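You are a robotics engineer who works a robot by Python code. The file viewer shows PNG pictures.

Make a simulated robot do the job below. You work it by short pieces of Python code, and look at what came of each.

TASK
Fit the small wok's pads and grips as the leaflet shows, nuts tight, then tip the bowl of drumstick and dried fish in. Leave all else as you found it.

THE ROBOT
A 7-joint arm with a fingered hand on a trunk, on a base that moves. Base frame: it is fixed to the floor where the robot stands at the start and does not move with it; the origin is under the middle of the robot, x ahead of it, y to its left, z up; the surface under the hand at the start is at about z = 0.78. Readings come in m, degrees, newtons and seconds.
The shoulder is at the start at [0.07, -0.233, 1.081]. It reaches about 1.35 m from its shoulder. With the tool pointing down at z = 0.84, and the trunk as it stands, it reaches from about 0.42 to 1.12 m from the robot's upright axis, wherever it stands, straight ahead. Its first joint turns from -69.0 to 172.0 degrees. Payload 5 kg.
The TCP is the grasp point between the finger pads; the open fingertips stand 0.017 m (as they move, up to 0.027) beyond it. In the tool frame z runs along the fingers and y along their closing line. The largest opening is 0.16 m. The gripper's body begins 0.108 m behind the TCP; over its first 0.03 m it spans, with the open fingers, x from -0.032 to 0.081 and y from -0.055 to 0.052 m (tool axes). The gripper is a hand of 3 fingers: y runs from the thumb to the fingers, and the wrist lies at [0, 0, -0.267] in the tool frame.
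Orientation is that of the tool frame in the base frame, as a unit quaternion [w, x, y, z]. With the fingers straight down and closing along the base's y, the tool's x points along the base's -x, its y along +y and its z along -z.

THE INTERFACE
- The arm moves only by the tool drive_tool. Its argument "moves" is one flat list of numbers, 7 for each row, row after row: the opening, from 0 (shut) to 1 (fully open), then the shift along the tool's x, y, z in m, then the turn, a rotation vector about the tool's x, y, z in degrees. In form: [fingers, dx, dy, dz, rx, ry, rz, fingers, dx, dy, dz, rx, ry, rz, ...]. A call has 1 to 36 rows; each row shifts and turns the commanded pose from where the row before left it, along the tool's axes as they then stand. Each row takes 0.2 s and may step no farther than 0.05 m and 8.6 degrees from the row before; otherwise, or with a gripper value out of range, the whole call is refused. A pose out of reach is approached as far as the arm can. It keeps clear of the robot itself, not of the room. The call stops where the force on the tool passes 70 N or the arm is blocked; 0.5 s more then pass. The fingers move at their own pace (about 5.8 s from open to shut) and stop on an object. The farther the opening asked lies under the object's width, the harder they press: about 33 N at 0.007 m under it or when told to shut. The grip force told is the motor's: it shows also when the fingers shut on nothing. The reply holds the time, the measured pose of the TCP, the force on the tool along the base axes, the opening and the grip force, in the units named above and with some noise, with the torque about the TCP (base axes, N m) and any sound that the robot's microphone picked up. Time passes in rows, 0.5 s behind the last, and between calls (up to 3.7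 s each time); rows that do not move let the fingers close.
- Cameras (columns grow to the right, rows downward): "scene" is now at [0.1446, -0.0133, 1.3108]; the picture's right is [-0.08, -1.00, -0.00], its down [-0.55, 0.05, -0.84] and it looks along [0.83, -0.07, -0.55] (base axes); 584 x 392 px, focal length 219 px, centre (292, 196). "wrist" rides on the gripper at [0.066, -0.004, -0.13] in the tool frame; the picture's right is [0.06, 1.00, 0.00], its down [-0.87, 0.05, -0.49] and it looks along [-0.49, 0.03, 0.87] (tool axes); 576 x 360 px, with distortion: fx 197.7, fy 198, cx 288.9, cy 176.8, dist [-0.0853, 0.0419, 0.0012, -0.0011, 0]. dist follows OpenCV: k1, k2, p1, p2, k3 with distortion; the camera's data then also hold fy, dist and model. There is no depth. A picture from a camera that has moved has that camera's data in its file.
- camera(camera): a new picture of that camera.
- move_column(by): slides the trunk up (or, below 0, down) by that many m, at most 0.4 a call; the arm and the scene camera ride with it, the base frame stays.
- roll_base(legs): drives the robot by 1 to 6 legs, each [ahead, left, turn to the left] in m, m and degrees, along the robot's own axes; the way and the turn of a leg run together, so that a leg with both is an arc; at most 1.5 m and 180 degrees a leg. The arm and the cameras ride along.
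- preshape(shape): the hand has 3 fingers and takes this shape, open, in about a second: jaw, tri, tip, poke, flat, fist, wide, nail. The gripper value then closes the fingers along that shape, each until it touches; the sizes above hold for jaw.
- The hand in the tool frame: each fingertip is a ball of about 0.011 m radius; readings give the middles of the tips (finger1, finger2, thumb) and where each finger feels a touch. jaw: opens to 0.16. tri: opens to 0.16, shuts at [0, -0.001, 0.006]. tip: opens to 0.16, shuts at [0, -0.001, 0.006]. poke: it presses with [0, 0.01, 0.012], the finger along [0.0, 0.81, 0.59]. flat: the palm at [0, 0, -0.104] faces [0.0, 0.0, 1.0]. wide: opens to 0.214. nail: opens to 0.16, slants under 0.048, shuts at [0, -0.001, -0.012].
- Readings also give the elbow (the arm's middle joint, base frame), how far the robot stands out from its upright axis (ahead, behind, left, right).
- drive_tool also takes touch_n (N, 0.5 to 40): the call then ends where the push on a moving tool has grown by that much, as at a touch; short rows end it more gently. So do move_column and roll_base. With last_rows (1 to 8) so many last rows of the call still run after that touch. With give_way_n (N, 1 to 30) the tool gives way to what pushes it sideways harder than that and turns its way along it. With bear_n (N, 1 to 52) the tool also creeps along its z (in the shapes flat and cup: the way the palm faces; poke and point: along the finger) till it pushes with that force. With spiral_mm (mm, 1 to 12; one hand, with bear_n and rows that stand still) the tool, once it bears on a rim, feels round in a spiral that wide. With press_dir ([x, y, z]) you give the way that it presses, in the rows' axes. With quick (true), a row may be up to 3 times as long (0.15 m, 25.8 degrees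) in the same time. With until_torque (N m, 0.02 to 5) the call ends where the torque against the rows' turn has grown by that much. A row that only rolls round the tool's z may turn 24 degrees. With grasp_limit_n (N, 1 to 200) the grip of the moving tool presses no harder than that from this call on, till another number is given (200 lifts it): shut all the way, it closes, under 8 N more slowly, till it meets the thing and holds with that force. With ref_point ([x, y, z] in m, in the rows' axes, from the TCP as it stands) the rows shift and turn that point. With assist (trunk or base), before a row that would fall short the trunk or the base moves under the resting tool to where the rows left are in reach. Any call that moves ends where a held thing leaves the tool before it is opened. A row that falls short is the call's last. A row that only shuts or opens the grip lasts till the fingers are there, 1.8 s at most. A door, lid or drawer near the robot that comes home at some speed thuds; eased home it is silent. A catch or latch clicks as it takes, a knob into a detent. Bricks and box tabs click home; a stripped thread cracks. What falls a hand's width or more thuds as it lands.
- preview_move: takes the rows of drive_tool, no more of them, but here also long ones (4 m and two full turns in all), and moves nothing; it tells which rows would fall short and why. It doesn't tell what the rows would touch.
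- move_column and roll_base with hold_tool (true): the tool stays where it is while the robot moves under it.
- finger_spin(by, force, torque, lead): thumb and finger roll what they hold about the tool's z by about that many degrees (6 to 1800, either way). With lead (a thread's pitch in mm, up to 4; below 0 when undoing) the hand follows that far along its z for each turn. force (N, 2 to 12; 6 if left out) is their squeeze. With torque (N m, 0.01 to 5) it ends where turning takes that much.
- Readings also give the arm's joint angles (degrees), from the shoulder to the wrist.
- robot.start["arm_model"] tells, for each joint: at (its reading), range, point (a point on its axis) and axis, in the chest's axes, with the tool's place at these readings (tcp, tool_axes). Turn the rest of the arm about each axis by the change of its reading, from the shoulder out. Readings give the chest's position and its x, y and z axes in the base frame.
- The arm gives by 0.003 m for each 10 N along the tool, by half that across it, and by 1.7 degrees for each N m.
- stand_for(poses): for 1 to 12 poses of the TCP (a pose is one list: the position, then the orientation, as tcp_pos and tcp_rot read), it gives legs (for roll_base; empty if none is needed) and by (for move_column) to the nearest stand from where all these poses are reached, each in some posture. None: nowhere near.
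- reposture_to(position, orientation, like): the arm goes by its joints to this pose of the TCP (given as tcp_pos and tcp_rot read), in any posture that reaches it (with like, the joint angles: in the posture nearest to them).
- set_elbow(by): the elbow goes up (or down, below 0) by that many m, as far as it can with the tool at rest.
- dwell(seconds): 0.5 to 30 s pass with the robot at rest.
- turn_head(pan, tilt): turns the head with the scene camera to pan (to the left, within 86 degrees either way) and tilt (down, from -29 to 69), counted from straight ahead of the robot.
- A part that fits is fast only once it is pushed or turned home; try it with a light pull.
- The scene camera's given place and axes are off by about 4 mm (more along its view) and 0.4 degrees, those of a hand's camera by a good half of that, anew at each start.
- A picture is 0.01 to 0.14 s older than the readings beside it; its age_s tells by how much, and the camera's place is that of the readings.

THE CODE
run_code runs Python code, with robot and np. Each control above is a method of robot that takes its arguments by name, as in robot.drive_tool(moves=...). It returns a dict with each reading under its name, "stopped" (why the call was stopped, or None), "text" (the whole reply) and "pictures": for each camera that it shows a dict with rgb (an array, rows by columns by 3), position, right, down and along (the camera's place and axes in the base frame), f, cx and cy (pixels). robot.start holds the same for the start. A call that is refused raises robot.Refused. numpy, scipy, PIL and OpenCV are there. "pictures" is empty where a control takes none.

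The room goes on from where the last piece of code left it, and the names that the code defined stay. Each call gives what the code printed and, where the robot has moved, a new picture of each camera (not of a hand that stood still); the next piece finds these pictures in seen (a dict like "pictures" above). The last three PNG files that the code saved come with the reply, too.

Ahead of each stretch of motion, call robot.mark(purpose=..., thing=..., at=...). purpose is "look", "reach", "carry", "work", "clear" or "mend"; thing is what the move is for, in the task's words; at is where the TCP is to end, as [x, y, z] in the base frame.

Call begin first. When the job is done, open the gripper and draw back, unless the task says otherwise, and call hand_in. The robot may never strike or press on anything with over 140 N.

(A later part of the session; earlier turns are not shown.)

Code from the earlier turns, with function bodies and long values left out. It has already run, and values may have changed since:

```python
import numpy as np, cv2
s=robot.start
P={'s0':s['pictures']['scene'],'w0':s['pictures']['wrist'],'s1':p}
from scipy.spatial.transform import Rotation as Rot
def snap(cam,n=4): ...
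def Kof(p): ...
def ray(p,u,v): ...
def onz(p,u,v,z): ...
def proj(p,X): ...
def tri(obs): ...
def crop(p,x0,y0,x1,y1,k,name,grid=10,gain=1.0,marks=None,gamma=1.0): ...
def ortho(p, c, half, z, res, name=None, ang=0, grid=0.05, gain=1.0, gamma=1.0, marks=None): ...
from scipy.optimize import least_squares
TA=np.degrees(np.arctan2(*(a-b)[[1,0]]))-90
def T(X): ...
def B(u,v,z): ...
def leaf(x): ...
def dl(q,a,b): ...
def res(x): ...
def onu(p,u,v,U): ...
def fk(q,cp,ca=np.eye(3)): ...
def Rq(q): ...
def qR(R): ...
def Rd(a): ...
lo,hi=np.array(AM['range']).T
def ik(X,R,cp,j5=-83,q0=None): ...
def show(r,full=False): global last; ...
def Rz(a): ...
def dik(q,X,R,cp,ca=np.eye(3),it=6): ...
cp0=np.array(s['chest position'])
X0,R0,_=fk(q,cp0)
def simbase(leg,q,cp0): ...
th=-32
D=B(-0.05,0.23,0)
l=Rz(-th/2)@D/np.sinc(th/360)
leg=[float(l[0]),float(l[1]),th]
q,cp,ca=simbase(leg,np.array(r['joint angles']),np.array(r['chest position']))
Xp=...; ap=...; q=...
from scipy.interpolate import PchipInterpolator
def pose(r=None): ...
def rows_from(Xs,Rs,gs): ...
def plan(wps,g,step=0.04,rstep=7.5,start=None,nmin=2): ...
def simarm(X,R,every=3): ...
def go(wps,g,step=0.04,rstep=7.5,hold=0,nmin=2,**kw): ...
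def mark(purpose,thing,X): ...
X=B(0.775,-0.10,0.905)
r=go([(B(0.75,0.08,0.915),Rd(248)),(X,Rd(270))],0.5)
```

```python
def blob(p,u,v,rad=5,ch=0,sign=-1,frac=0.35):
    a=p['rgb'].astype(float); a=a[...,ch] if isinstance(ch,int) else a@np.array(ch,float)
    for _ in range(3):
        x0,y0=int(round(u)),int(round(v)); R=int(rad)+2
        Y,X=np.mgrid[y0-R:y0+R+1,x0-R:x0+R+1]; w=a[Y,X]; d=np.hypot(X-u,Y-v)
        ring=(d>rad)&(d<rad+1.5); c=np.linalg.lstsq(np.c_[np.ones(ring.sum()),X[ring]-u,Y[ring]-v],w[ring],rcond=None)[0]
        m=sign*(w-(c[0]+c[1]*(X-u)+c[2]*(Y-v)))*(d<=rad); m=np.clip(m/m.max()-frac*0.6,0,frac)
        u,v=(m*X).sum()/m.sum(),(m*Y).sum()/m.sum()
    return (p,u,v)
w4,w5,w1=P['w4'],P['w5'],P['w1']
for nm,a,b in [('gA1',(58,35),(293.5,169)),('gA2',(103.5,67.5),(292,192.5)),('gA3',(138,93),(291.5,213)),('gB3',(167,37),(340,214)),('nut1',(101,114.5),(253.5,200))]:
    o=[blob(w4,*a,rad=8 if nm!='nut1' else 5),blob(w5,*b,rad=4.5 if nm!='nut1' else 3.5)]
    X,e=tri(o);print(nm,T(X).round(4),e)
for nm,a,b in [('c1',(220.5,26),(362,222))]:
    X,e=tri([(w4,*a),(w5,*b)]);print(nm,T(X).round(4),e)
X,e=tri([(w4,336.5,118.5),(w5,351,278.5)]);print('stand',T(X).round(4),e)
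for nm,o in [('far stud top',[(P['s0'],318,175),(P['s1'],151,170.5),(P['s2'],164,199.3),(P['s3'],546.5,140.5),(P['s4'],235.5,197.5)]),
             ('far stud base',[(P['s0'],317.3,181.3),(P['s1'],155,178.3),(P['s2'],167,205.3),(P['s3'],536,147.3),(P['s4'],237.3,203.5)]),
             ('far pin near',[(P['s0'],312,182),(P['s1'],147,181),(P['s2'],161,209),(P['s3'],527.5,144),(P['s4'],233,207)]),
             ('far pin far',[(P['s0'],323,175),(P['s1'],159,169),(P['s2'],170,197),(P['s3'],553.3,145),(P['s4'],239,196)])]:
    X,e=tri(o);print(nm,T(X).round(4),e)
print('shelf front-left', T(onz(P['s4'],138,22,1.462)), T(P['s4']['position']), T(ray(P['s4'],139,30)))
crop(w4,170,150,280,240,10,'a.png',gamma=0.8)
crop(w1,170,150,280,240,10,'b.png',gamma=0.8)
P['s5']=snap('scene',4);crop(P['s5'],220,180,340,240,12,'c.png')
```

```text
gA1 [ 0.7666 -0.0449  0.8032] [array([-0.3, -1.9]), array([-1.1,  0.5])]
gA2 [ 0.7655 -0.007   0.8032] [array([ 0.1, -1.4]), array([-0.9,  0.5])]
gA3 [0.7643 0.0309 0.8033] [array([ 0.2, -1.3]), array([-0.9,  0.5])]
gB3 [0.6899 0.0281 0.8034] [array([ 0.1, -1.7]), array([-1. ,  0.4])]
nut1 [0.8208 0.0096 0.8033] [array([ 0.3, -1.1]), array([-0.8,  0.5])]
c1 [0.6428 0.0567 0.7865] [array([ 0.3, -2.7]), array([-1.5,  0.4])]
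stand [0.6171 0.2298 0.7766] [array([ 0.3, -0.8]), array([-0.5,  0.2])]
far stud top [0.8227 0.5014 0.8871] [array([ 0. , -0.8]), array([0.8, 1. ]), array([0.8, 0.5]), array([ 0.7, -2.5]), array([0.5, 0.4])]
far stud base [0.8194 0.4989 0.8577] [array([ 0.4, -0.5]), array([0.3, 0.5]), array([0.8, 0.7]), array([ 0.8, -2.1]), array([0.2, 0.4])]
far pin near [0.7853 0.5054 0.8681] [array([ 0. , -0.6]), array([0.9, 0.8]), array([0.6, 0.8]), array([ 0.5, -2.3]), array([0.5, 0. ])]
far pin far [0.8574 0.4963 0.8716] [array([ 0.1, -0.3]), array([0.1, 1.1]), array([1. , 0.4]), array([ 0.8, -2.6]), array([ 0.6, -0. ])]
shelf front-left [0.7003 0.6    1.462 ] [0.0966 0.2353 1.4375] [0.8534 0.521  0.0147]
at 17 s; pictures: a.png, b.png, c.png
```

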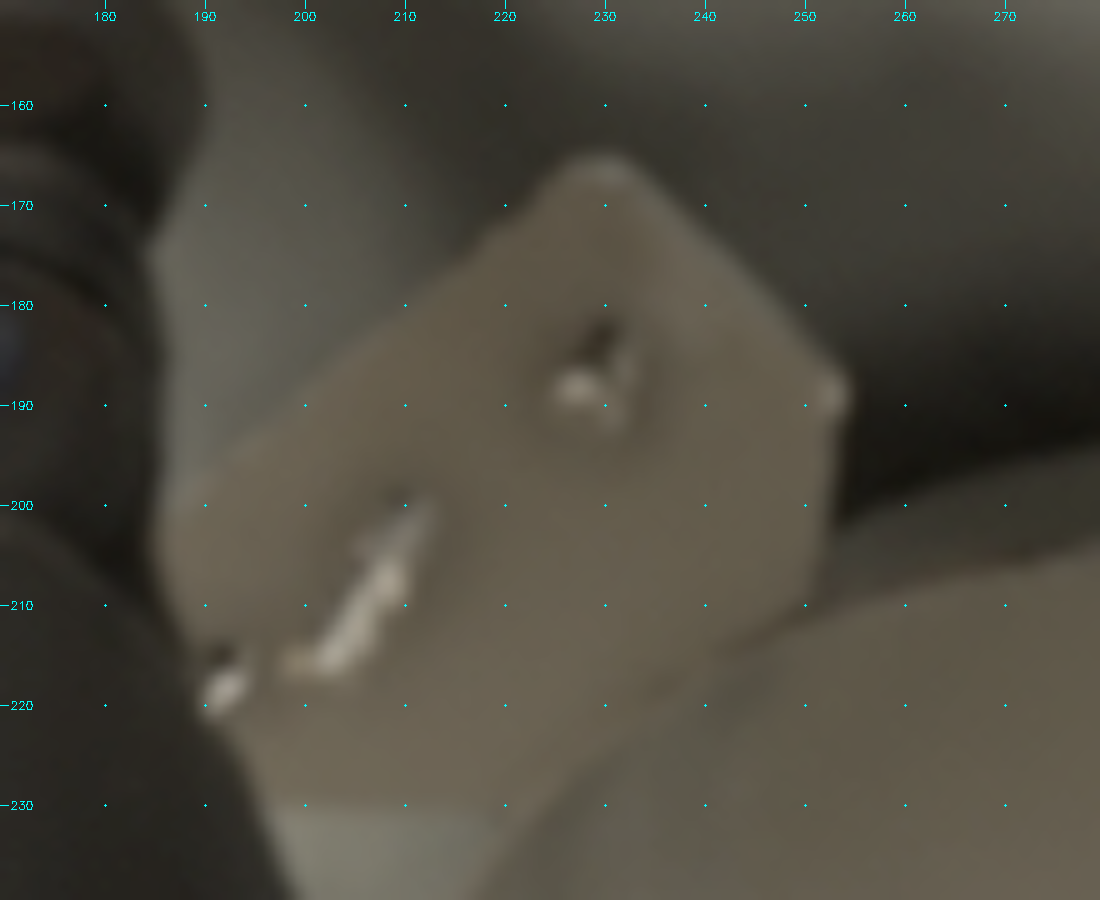

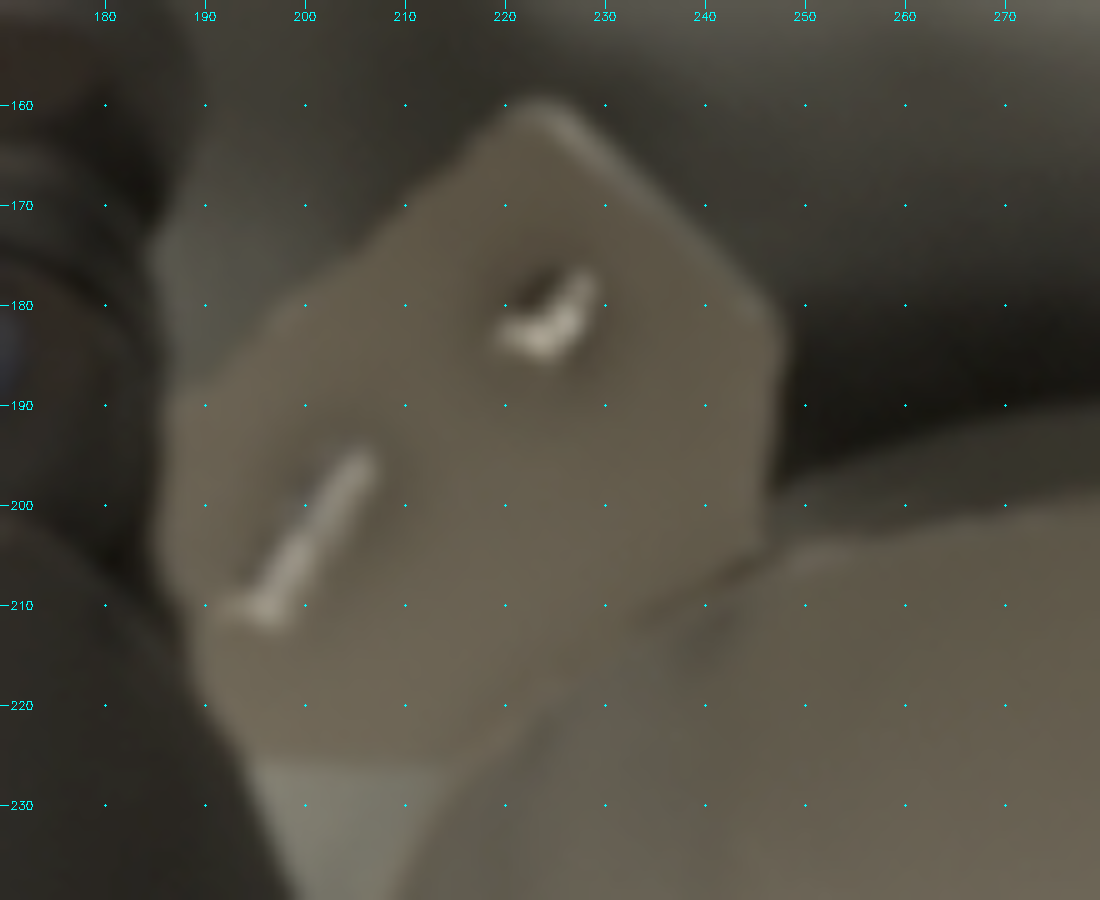

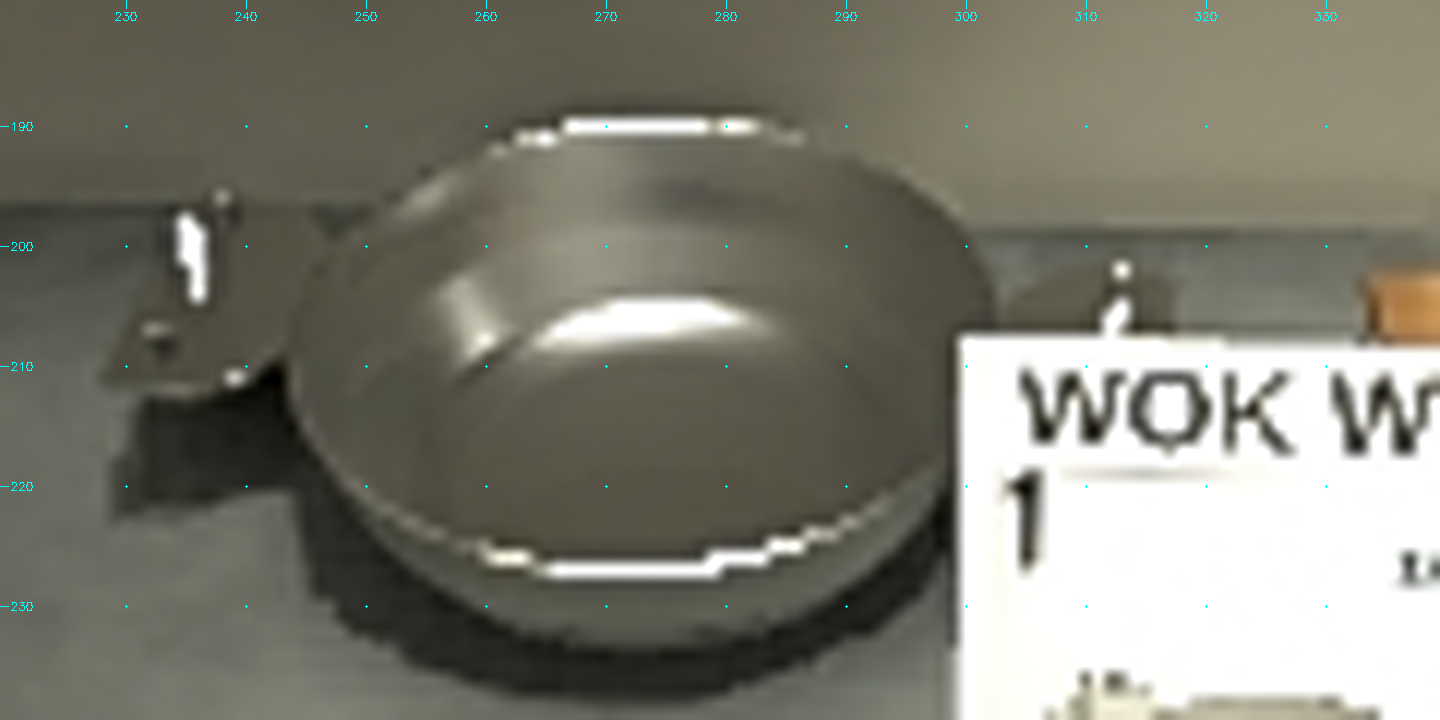

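```python
P['w5']['tcp']=pose()
def pad_holes(p,pts,rad=6.5):
    return [blob(p,*a,rad=rad,ch=[1,-1,0]) for a in pts]
hA=pad_holes(w5,[(299,51),(297.5,90),(296,123)]); hB=pad_holes(w5,[(370,54.5),(363,93),(357,126)])
for h in (hA,hB):
    Q=np.array([T(onz(*o,0.8005)) for o in h]);print(Q,np.linalg.norm(np.diff(Q,axis=0),axis=1))
r=robot.preshape(shape='tip'); show(r)
```

```text
[[ 0.7697 -0.181   0.8005]
 [ 0.7685 -0.1433  0.8005]
 [ 0.7673 -0.1056  0.8005]] [0.0378 0.0377]
[[ 0.6951 -0.1834  0.8005]
 [ 0.6939 -0.1457  0.8005]
 [ 0.6927 -0.1078  0.8005]] [0.0378 0.0379]
t 18.3 stop None | uvz [ 0.7756 -0.0974  0.9062] yaw 270.1 z-axis [ 0.003 -0.003 -1.   ] | F [ 0.4 -0.   0.3] M [ 0.01 -0.01  0.01] w 0.1587 gf 0.2
   q [122.7, 52.9, -131.9, 100.8, -72.0, 15.4, -36.6] elbow [ 0.45 -0.36  1.38] chest z 1.2116
    fingertips: [[0.0157, 0.0888, 0.0081], [-0.0153, 0.0887, 0.0069], [-0.0004, -0.0894, 0.006]]
    stops so far: 1
at 18 s; pictures: scene, wrist
```

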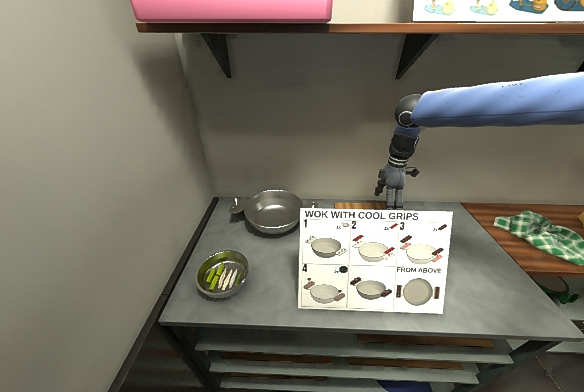

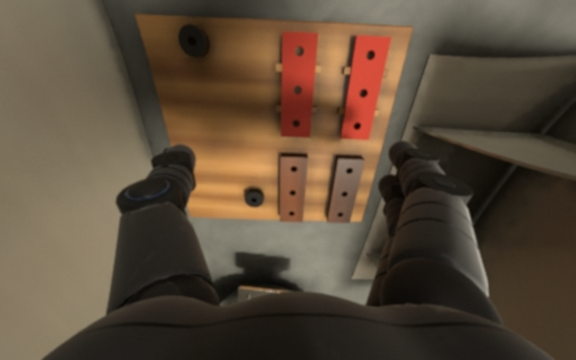

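```python
def wsnap(name,n=6):
    rs=[robot.camera(camera='wrist') for _ in range(n)]
    ps=[x['pictures']['wrist'] for x in rs]
    p=dict(ps[-1]); p['rgb']=np.clip(np.mean([q['rgb'].astype(float) for q in ps],0)+.5,0,255).astype(np.uint8)
    for k in ('position','right','down','along'): p[k]=np.mean([q[k] for q in ps],0)
    if 'tcp_pos' in rs[-1]: p['tcp']=(np.mean([x['tcp_pos'] for x in rs],0),Rot.from_matrix([Rq(x['tcp_rot']) for x in rs]).mean().as_matrix())
    else: p['tcp']=pose()
    p['sd']=np.std([q['position'] for q in ps],0); p['keys']=list(rs[-1].keys())
    P[name]=p; return p
w6=wsnap('w6'); print(w6['keys'],w6['sd'])
X=B(0.7685,-0.1433,0.845)
mark('reach','first pad',B(0.7685,-0.1433,0.806))
r=go([(X,Rd(271.8))],0.37,step=0.02,nmin=12,hold=2)
w7=wsnap('w7')
for p in (w6,w7):
    X,R=p['tcp'];print(R.T@(p['position']-X),R.T@p['right'],R.T@p['down'],R.T@p['along'])
crop(w7,160,40,460,300,5,'a.png',grid=20,gamma=0.8)
```

```text
['stopped', 'text', 'taken', 'pictures'] [0. 0. 0.]
t 21.3 stop None | uvz [ 0.7664 -0.1444  0.8476] yaw 271.6 z-axis [-0.006  0.    -1.   ] | F [0.9 0.1 0.3] M [0.01 0.01 0.  ] w 0.0603 gf 0.0
   q [117.7, 57.6, -130.8, 100.0, -71.0, 11.0, -42.4] elbow [ 0.44 -0.39  1.34] chest z 1.2115
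    mean force: [0.05, -0.06, -0.08]
    fingertips: [[0.0148, 0.0395, 0.006], [-0.0157, 0.0407, 0.0064], [-0.0005, -0.0415, 0.004]]
    joints allow a turn about the tool's z of: [210.0, -130.0]
    stops so far: 1
[ 0.0676 -0.0038 -0.1303] [ 0.0637  0.998  -0.002 ] [-0.8677  0.0543 -0.4941] [-0.493   0.0332  0.8694]
[ 0.0663 -0.0035 -0.1301] [0.0633 0.9981 0.0019] [-0.8694  0.0562 -0.491 ] [-0.4901  0.0293  0.8712]
at 21 s; pictures: scene, wrist, a.png
```

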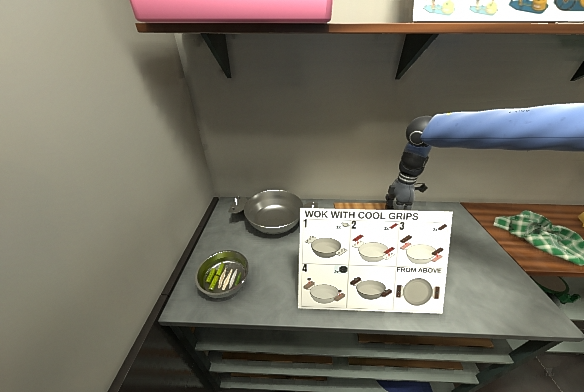

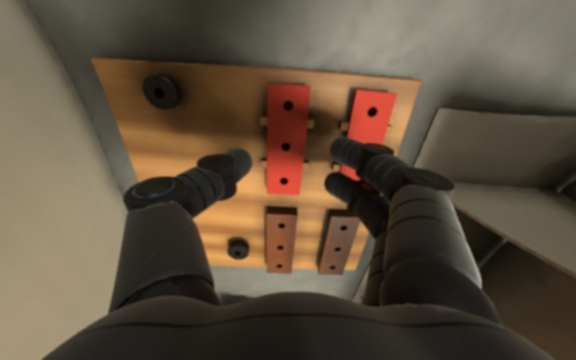

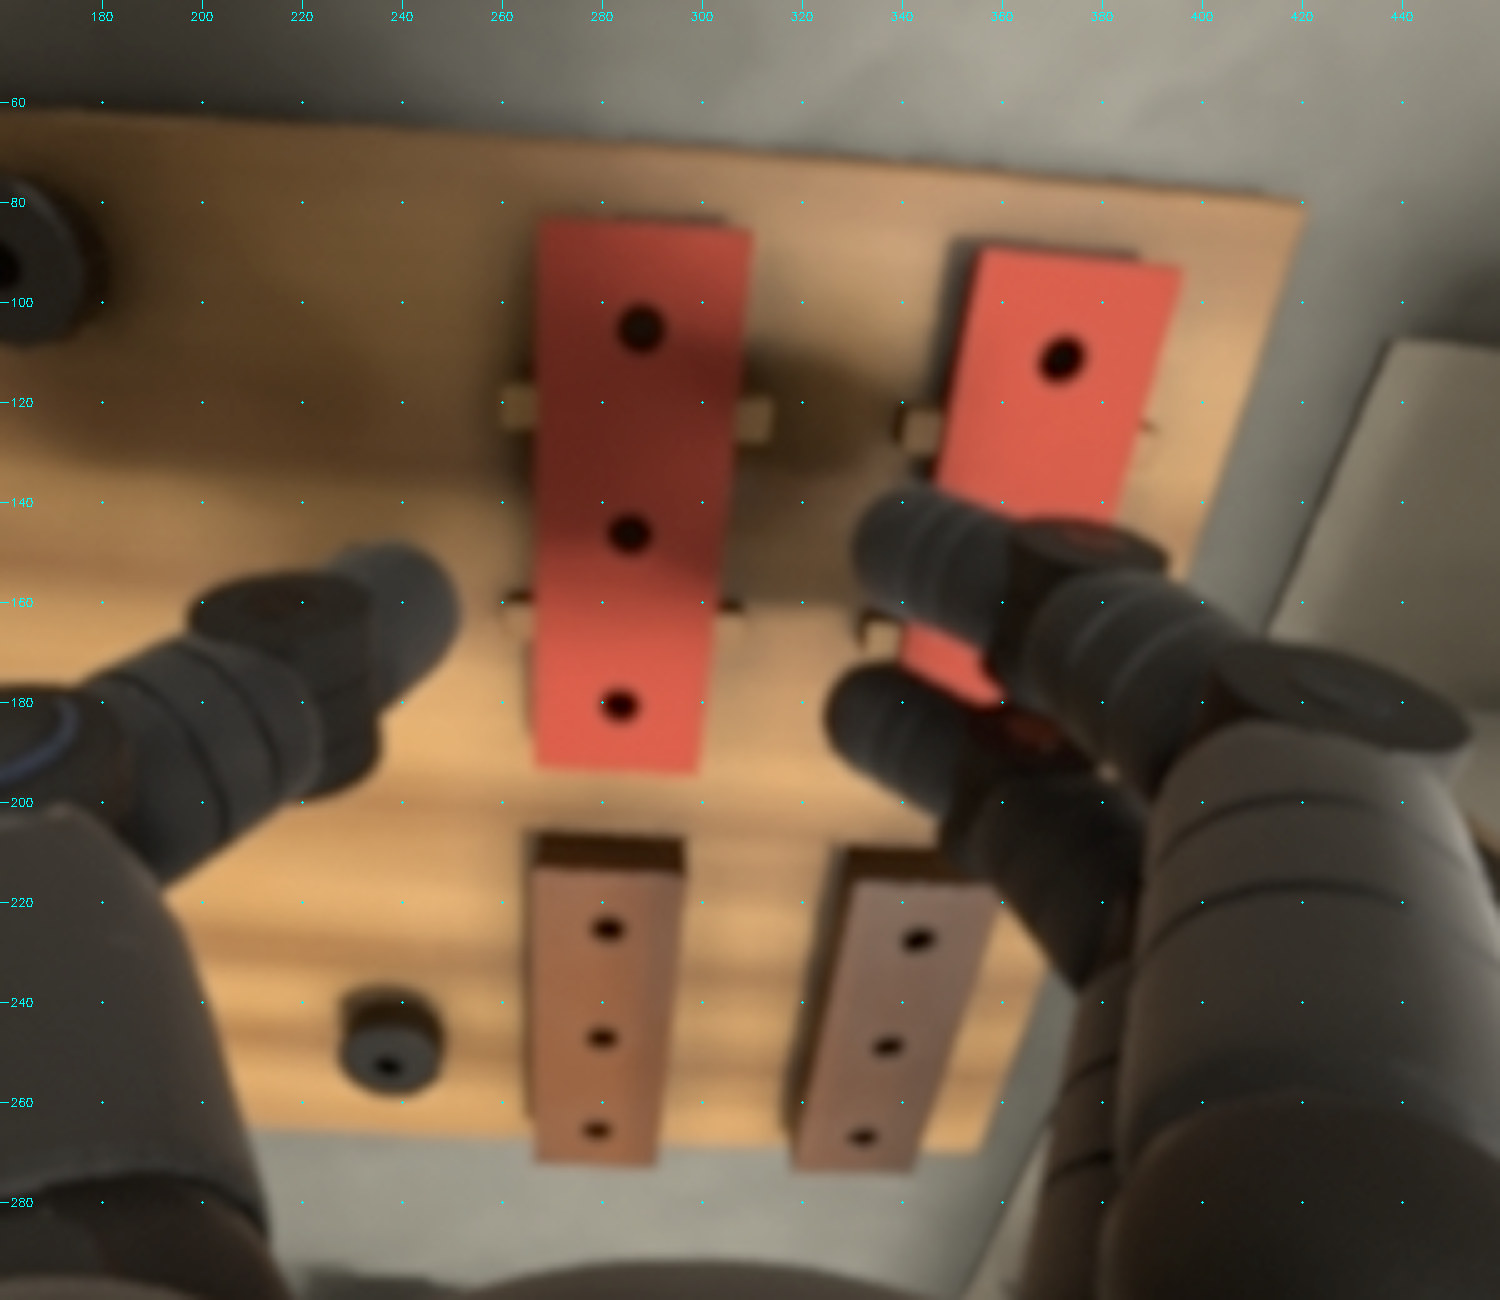

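```python
OBS={}  # name -> {pic: (u,v)}
PT={}
for nm,c,z in [('pA',(0.7685,-0.1433),0.8),('pB',(0.6939,-0.1457),0.8),('gA',(0.7655,-0.007),0.803),('gB',(0.691,-0.010),0.803)]:
    for i,k in enumerate((-1,0,1)): PT[nm+str(i)]=B(c[0]-k*0.0012,c[1]+k*0.038,z)
PT['n1']=B(0.8208,0.0096,0.8033); PT['n2']=onz(w6,191.5,41,0.8033)
def addobs(pic,names,dbg=None):
    p=P[pic];m=[]
    for n in names:
        u,v=proj(p,PT[n])[0]; d=np.dot(PT[n]-p['position'],p['along'])
        rad=0.004*198/d+2.8
        o=blob(p,u,v,rad=rad,ch=[1,-1,0] if n[0]=='p' else 0)
        OBS.setdefault(n,{})[pic]=o[1:];m.append(o[1:])
    return m
alln=list(PT)
m6=addobs('w6',alln); m7=addobs('w7',[n for n in alln if n not in('pB1','pB2')])
m4=addobs('w4',['gA0','gA1','gA2','gB2','n1']); m1=addobs('w1',['gA0','gA1','gA2','gB2','n1'])
def corr(p,h,e=np.zeros(6)):
    R=np.stack([p['right'],p['down'],p['along']],1); U,_,Vt=np.linalg.svd(R);R=U@Vt
    R2=R@Rot.from_rotvec(h[3:6]+e[3:]).as_matrix(); q=dict(p)
    q['position']=p['position']+R@(h[:3]+e[:3]); q['right'],q['down'],q['along']=R2.T; return q
def BA(sp=0.0004,sr=0.12,verbose=True):
    global HE,PE
    names=[n for n in OBS if len(OBS[n])>1]; pics=sorted({k for n in names for k in OBS[n]})
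    def unpack(x): return x[:6],x[6:6+6*len(pics)].reshape(-1,6),x[6+6*len(pics):].reshape(-1,3)
    def res(x):
        h,e,X=unpack(x); out=[h[:3]/0.002,h[3:]/np.radians(0.25),(e[:,:3]/sp).ravel(),(e[:,3:]/np.radians(sr)).ravel()]
        for j,k in enumerate(pics):
            idx=[i for i,n in enumerate(names) if k in OBS[n]]
            out.append(((proj(corr(P[k],h,e[j]),X[idx])-np.array([OBS[names[i]][k] for i in idx]))/0.25).ravel())
        return np.concatenate(out)
    f=least_squares(res,np.r_[np.zeros(6+6*len(pics)),np.concatenate([PT[n] for n in names])],x_scale=0.001,loss='soft_l1',f_scale=2)
    h,e,X=unpack(f.x); HE=h; PE=dict(zip(pics,e)); sd=np.sqrt(np.diag(np.linalg.inv(f.jac.T@f.jac)))
    for n,x in zip(names,X): PT[n]=x
    print('HE mm',(h[:3]*1e3).round(2),'deg',np.degrees(h[3:]).round(2),'sd',(sd[:3]*1e3).round(2),np.degrees(sd[3:6]).round(2),'rms px',(np.sqrt(np.mean(f.fun[6+6*len(pics):]**2))*0.25).round(3))
    if verbose:
        for k in pics: print(k,(PE[k][:3]*1e3).round(2),np.degrees(PE[k][3:]).round(2))
        for n in names: print(n,T(PT[n]).round(4))
BA()
def C(k): return corr(P[k],HE,PE.get(k,np.zeros(6)))
for nm,o in [('corner',[('w6',412.5,27),('w7',420.7,80.5)]),('corner2',[('w6',135,13.5),('w7',91,57)]),('c3',[('w6',362,222),('w7',355.5,270),('w4',220.5,26)]),('batten',[('w6',321,66),('w7',314.2,119.3)]),('batten',[('w6',320.5,73.5),('w7',313.5,128)])]:
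    X,e=tri([(C(k),u,v) for k,u,v in o]);print(nm,T(X).round(4),e)
crop(w7,250,70,410,230,9,'a.png',grid=10,gamma=0.8,marks=m7)
crop(w6,270,20,400,160,10,'b.png',grid=10,gamma=0.8,marks=m6)
```

```text
HE mm [-0.88 -0.84 -0.44] deg [ 0.1  -0.31 -0.  ] sd [1.79 1.8  1.94] [0.22 0.23 0.19] rms px 0.214
w1 [ 0.28  0.27 -0.11] [-0.07 -0.06 -0.  ]
w4 [-0.25 -0.25 -0.03] [ 0.06  0.01 -0.02]
w6 [-0.12 -0.15  0.2 ] [ 0.06 -0.01  0.03]
w7 [ 0.06  0.1  -0.07] [-0.04  0.   -0.01]
pA0 [ 0.772  -0.1826  0.8012]
pA1 [ 0.771  -0.1452  0.8019]
pA2 [ 0.7699 -0.108   0.8024]
pB0 [ 0.6978 -0.1847  0.8014]
gA0 [ 0.7682 -0.0481  0.8042]
gA1 [ 0.7672 -0.0103  0.8038]
gA2 [0.7662 0.0276 0.8034]
gB0 [ 0.6939 -0.0503  0.8037]
gB1 [ 0.6931 -0.013   0.8038]
gB2 [0.6916 0.0252 0.803 ]
n1 [0.8228 0.0075 0.8064]
n2 [ 0.8795 -0.1855  0.8061]
corner [ 0.6539 -0.214   0.7855] [array([-0.,  0.]), array([ 0., -0.])]
corner2 [ 0.9392 -0.2057  0.7892] [array([0., 0.]), array([-0., -0.])]
c3 [0.6447 0.0542 0.7856] [array([-0.5,  0. ]), array([0.1, 0.1]), array([ 0.1, -0.8])]
batten [ 0.7461 -0.1704  0.791 ] [array([0., 0.]), array([-0., -0.])]
batten [ 0.7461 -0.1629  0.7939] [array([0., 0.]), array([-0.1, -0. ])]
at 21 s; pictures: a.png, b.png
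```

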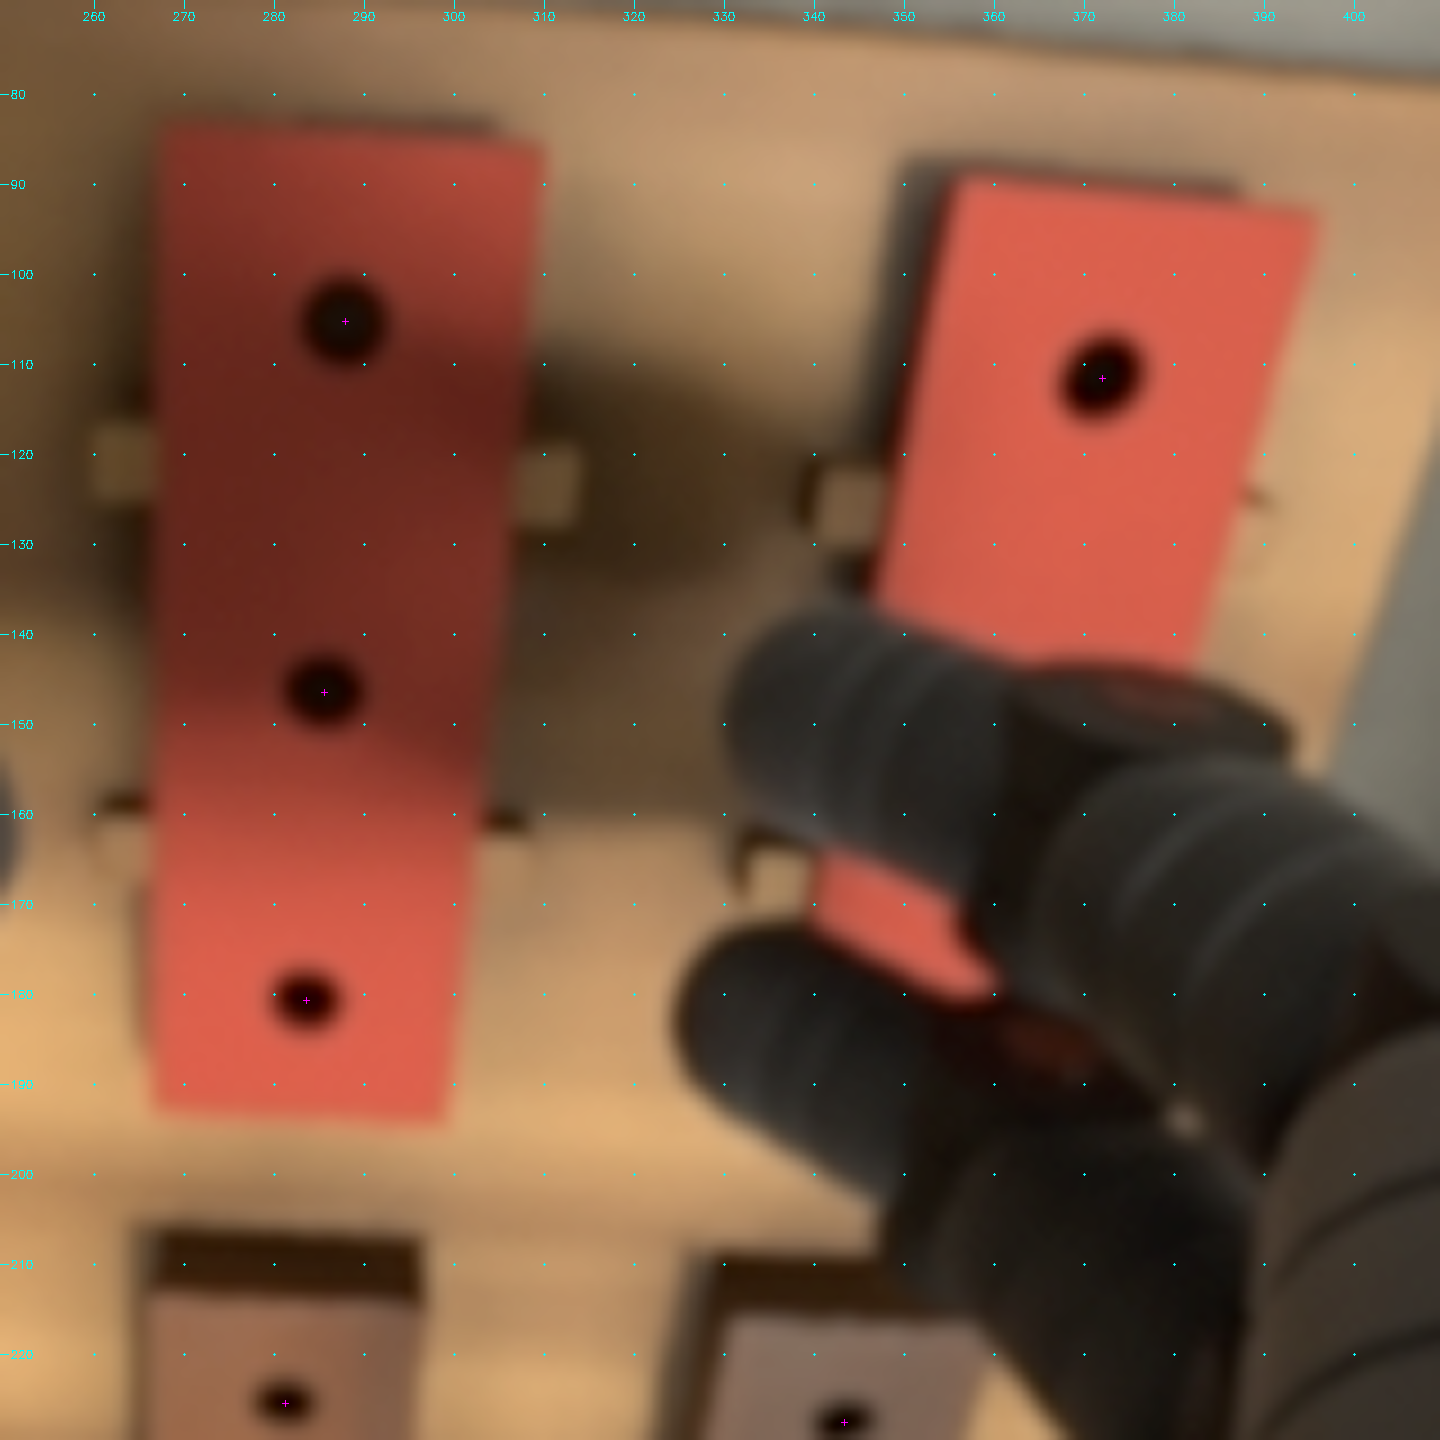

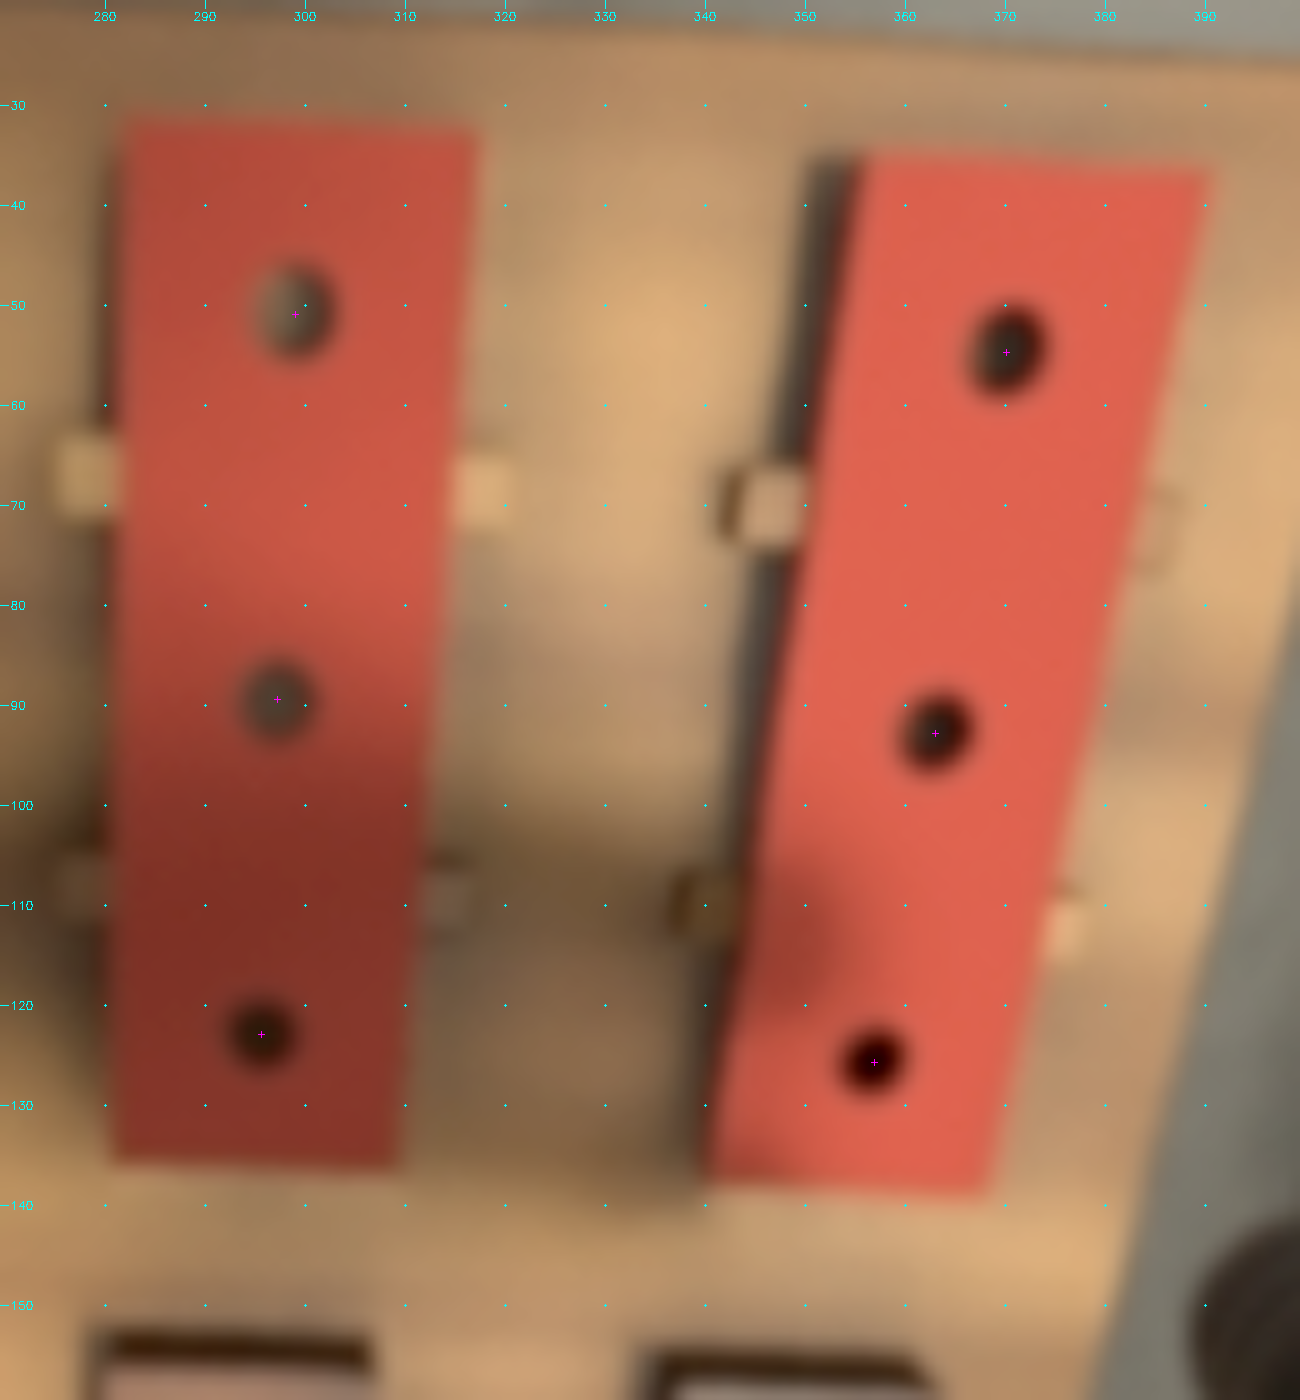

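```python
REL=[]
def addrel(r):
    if 'wrist' in r.get('pictures',{}):
        p=r['pictures']['wrist'];X,R=pose(r);REL.append((R.T@(p['position']-X),R.T@np.stack([p['right'],p['down'],p['along']],1)))
addrel(s);addrel(r)
for k in ('w5','w6','w7'):
    p=P[k];X,R=p['tcp'];REL.append((R.T@(p['position']-X),R.T@np.stack([p['right'],p['down'],p['along']],1)))
for a,b in REL: print(a,Rot.from_matrix(b).as_rotvec(degrees=True))
print(r['pictures']['wrist']['position'],w7['position'],r['pictures']['wrist']['along'],w7['along'],w5['position'],w6['position'],w5['along'],w6['along'])
def toolcam(p,h=None):
    t=np.mean([a for a,b in REL],0);Rm=Rot.from_matrix([b for a,b in REL]).mean().as_matrix()
    q=dict(p);q['position']=t;q['right'],q['down'],q['along']=Rm.T
    return corr(q,HE if h is None else h)
def ballpts(q,c,rad=0.011,n=24):
    d=np.array(c)-q['position'];L=np.linalg.norm(d);d/=L;a=np.cross(d,[0,1,0]);a/=np.linalg.norm(a);b=np.cross(d,a)
    t=np.linspace(0,2*np.pi,n,endpoint=False)[:,None];rr=rad/np.sqrt(1-(rad/L)**2)
    return proj(q,np.array(c)+rr*(np.cos(t)*a+np.sin(t)*b))
tips=[[0.015,0.0405,0.006],[-0.015,0.0405,0.006],[0,-0.0418,0.0047]]
for nm,h in (('a.png',np.zeros(6)),('b.png',HE)):
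    q=toolcam(w7,h);crop(w7,210,120,370,210,10,nm,gamma=0.6,marks=np.vstack([ballpts(q,c) for c in tips]))
```

```text
[ 0.0674 -0.0053 -0.1312] [-23.7401 -22.1792  84.3609]
[ 0.0676 -0.0036 -0.1303] [-23.7963 -22.1993  84.2887]
[ 0.0676 -0.0038 -0.1303] [-23.826  -22.1833  84.293 ]
[ 0.0663 -0.0035 -0.1301] [-23.4839 -22.2089  84.2834]
Traceback (most recent call last):
  File "code16", line 10, in <module>
    print(r['pictures']['wrist']['position'],w7['position'],r['pictures']['wrist']['along'],w7['along'],w5['position'],w6['position'],w5['along'],w6['along'])
          ~~~~~~~~~~~~~^^^^^^^^^
KeyError: 'wrist'
at 21 s; pictures: none, as the robot has not moved
```

```python
print(w5['position'],w6['position'],w5['along'],w6['along'], seen['wrist']['position'],w7['position'])
def toolcam(p,h=None):
    t=np.mean([a for a,b in REL],0);Rm=Rot.from_matrix([b for a,b in REL]).mean().as_matrix()
    q=dict(p);q['position']=t;q['right'],q['down'],q['along']=Rm.T
    return corr(q,HE if h is None else h)
def ballpts(q,c,rad=0.011,n=24):
    d=np.array(c)-q['position'];L=np.linalg.norm(d);d/=L;a=np.cross(d,[0,1,0]);a/=np.linalg.norm(a);b=np.cross(d,a)
    t=np.linspace(0,2*np.pi,n,endpoint=False)[:,None];rr=rad/np.sqrt(1-(rad/L)**2)
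    return proj(q,np.array(c)+rr*(np.cos(t)*a+np.sin(t)*b))
tips=[[0.015,0.0405,0.006],[-0.015,0.0405,0.006],[0,-0.0418,0.0047]]
for nm,h in (('a.png',np.zeros(6)),('b.png',HE)):
    q=toolcam(w7,h);crop(w7,210,120,370,210,10,nm,gamma=0.6,marks=np.vstack([ballpts(q,c) for c in tips]))
x=robot.camera(camera='wrist');y=robot.camera(camera='wrist');print(x['text'],x['taken'],np.std(x['pictures']['wrist']['rgb'].astype(float)-y['pictures']['wrist']['rgb']))
```

```text
[ 0.4638 -0.6471  1.0369] [ 0.4639 -0.6472  1.0367] [ 0.3077  0.3824 -0.8712] [ 0.3074  0.3828 -0.8712] [ 0.428  -0.6769  0.9776] [ 0.428  -0.6769  0.9776]
taken  5.351592222645794
at 21 s; pictures: a.png, b.png
```

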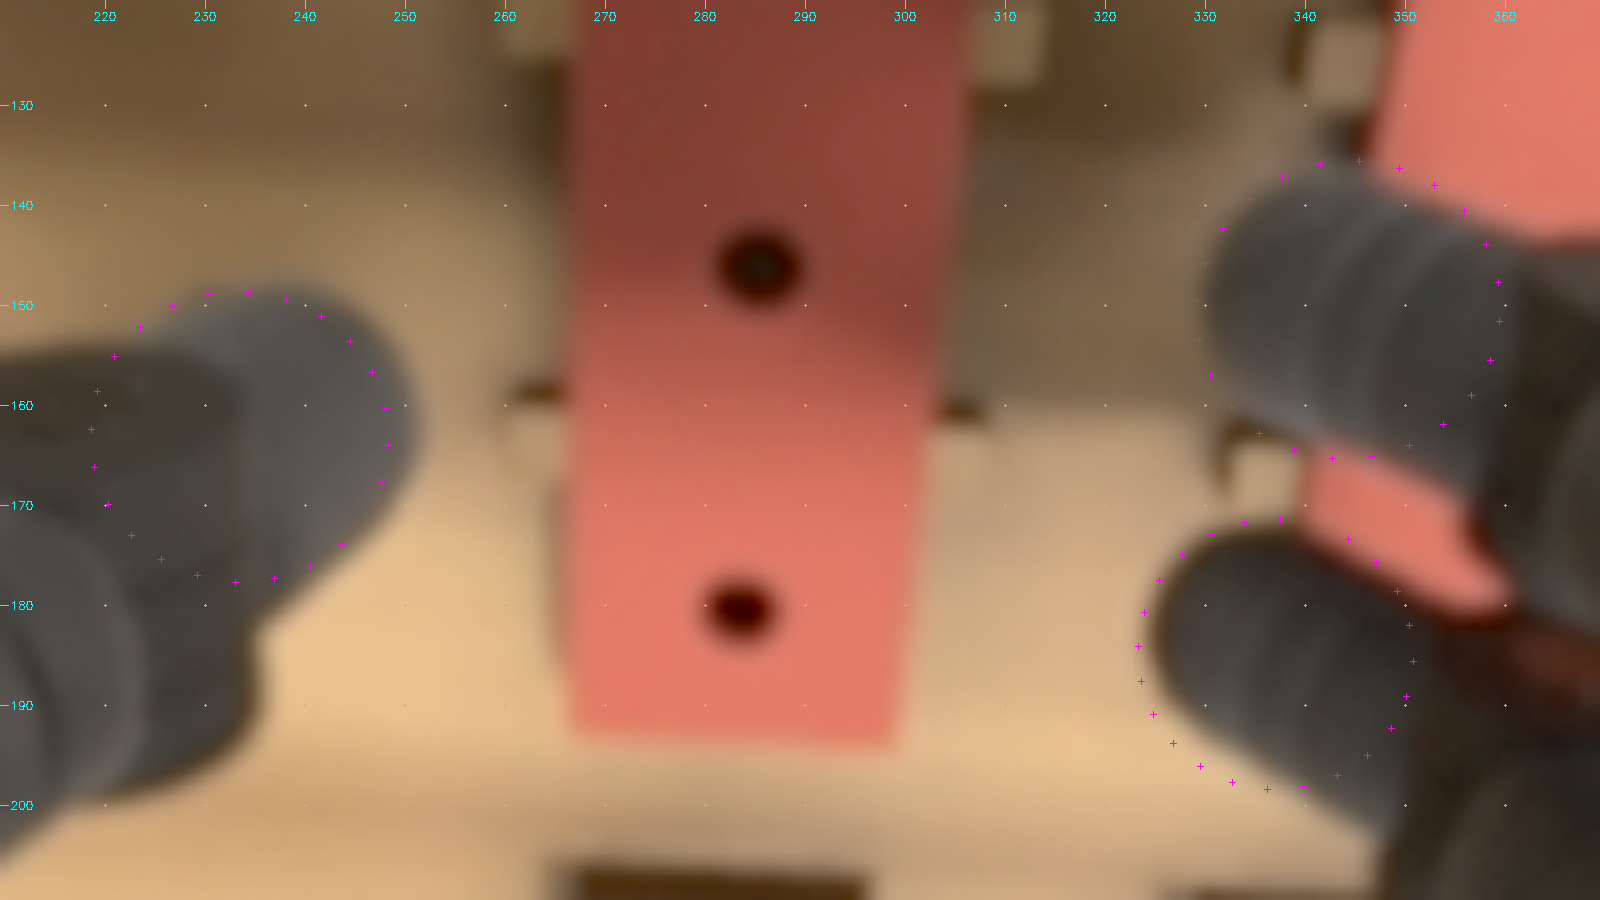

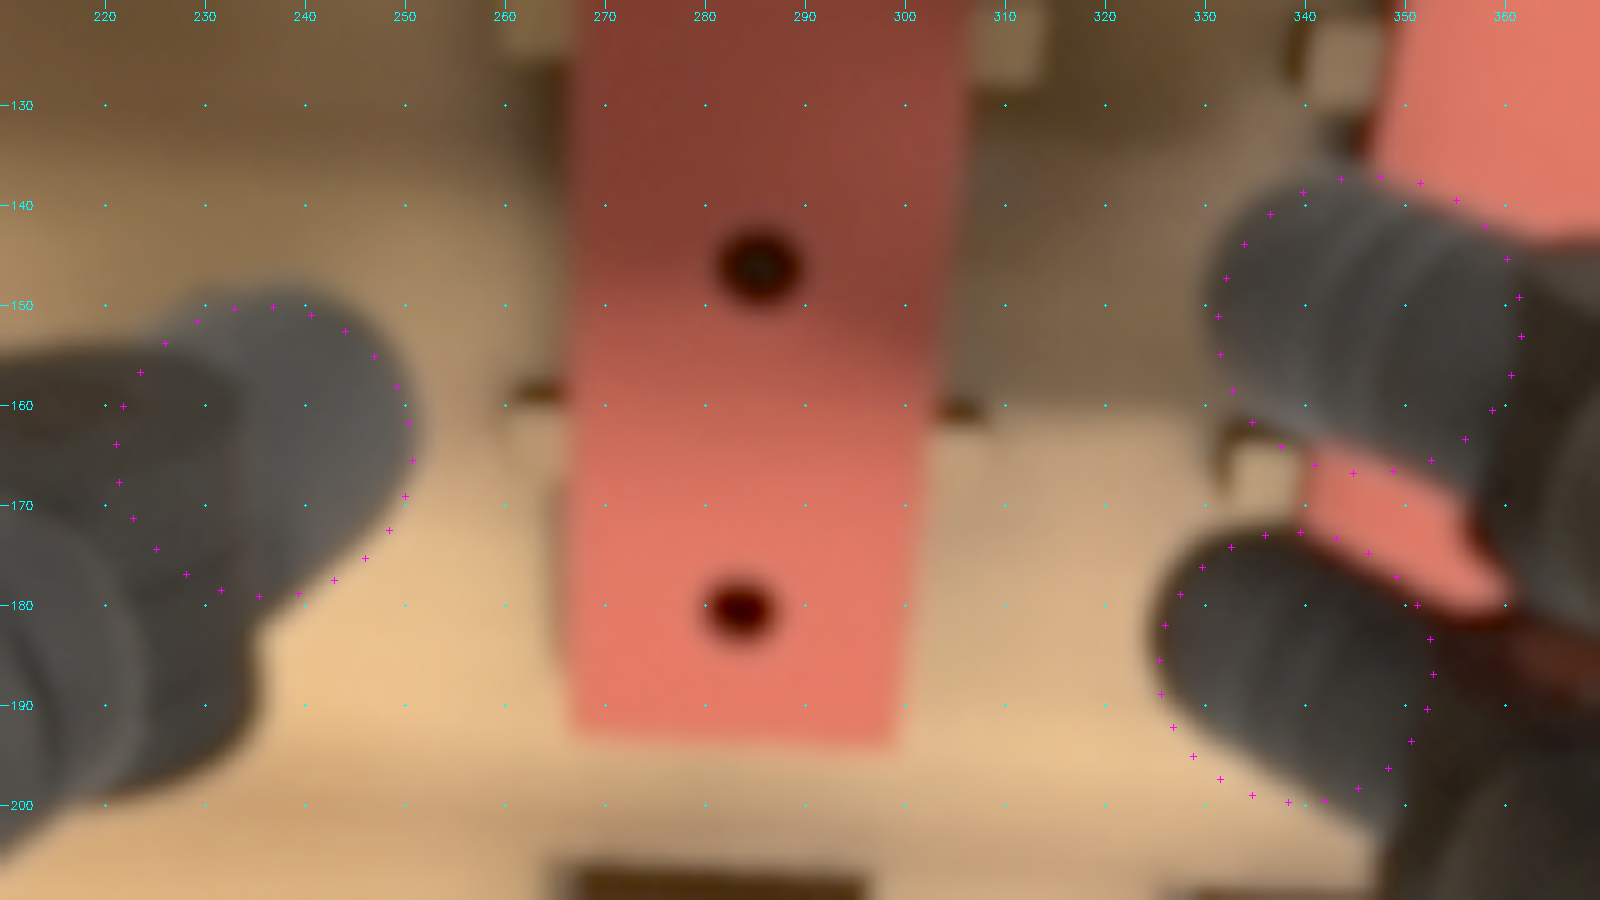

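```python
RELt=np.array([0.0660,-0.0040,-0.1303]); RELR=Rot.from_matrix([b for a,b in REL]).mean().as_matrix()
def toolcam(p,h=None):
    q=dict(p);q['position']=RELt;q['right'],q['down'],q['along']=RELR.T
    return corr(q,HE if h is None else h)
def campose(p):
    R=np.stack([p['right'],p['down'],p['along']],1);U,_,Vt=np.linalg.svd(R);R=U@Vt@RELR.T
    return p['position']-R@RELt,R
def rawpose(r=None):
    r=r or last; return np.array(r['tcp_pos'],float),Rq(r['tcp_rot'])
def pose(r=None):
    if r is not None: return rawpose(r)
    return campose(robot.camera(camera='wrist')['pictures']['wrist'])
def yawof(R): x=T(R[:,0]);return np.degrees(np.arctan2(x[1],x[0]))%360
def where():
    X,R=pose();print('   cam-tcp',T(X).round(4),'yaw %.2f'%yawof(R),'z',T(R[:,2]).round(4));return X,R
where()
R=Rd(271.7); G=PT['pA1']+0.0025*R[:,1]; G[2]=0.823
r=go([(G,R)],0.30,step=0.01,nmin=4,hold=1); X,R=where()
w8=wsnap('w8'); m=addobs('w8',['pA0','pA1','pA2','gA0','gA1','gA2','gB0','gB1','gB2','n1','n2']); BA()
print('pad in tool',R.T@(PT['pA1']-X),R.T@(PT['pA0']-PT['pA2']))
crop(w8,200,80,420,300,5,'a.png',grid=20,gamma=0.8,marks=m)
```

```text
cam-tcp [ 0.7663 -0.145   0.8472] yaw 271.63 z [-0.0034 -0.0017 -1.    ]
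t 22.6 stop None | uvz [ 0.7688 -0.1444  0.822 ] yaw 271.7 z-axis [ 0.003  0.003 -1.   ] | F [-0.5 -0.9  0.8] M [-0.03  0.02 -0.02] w 0.0471 gf 0.0
   q [115.3, 57.5, -130.7, 99.4, -69.1, 9.6, -42.4] elbow [ 0.44 -0.39  1.33] chest z 1.2115
    fingertips: [[0.0149, 0.0338, 0.007], [-0.0149, 0.0336, 0.007], [0.0001, -0.0366, 0.0047]]
    joints allow a turn about the tool's z of: [220.0, -130.0]
    stops so far: 1
   cam-tcp [ 0.7684 -0.1458  0.8211] yaw 271.51 z [ 0.0026 -0.0006 -1.    ]
HE mm [-0.3  -1.79 -0.87] deg [ 0.11 -0.18  0.11] sd [1.72 1.9  1.99] [0.2  0.2  0.19] rms px 0.258
w1 [ 0.3   0.28 -0.1 ] [-0.07 -0.05  0.  ]
w4 [-0.21 -0.25 -0.04] [ 0.06  0.01 -0.02]
w6 [-0.09 -0.22  0.33] [ 0.1  -0.    0.08]
w7 [ 0.26 -0.32  0.11] [0.03 0.06 0.08]
w8 [-0.27  0.5  -0.33] [-0.1  -0.05 -0.13]
pA0 [ 0.7705 -0.1841  0.7989]
pA1 [ 0.7695 -0.1464  0.7998]
pA2 [ 0.7685 -0.1088  0.8   ]
pB0 [ 0.6958 -0.1861  0.7998]
gA0 [ 0.7669 -0.0488  0.8024]
gA1 [ 0.7659 -0.0108  0.8021]
gA2 [0.765  0.0272 0.8017]
gB0 [ 0.6919 -0.0504  0.8015]
gB1 [ 0.6912 -0.0129  0.8017]
gB2 [0.6901 0.0249 0.8017]
n1 [0.8224 0.0068 0.8041]
n2 [ 0.879  -0.1871  0.8036]
pad in tool [ 0.0005 -0.001   0.0213] [ 0.0753 -0.      0.0011]
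at 23 s; pictures: scene, wrist, a.png
```

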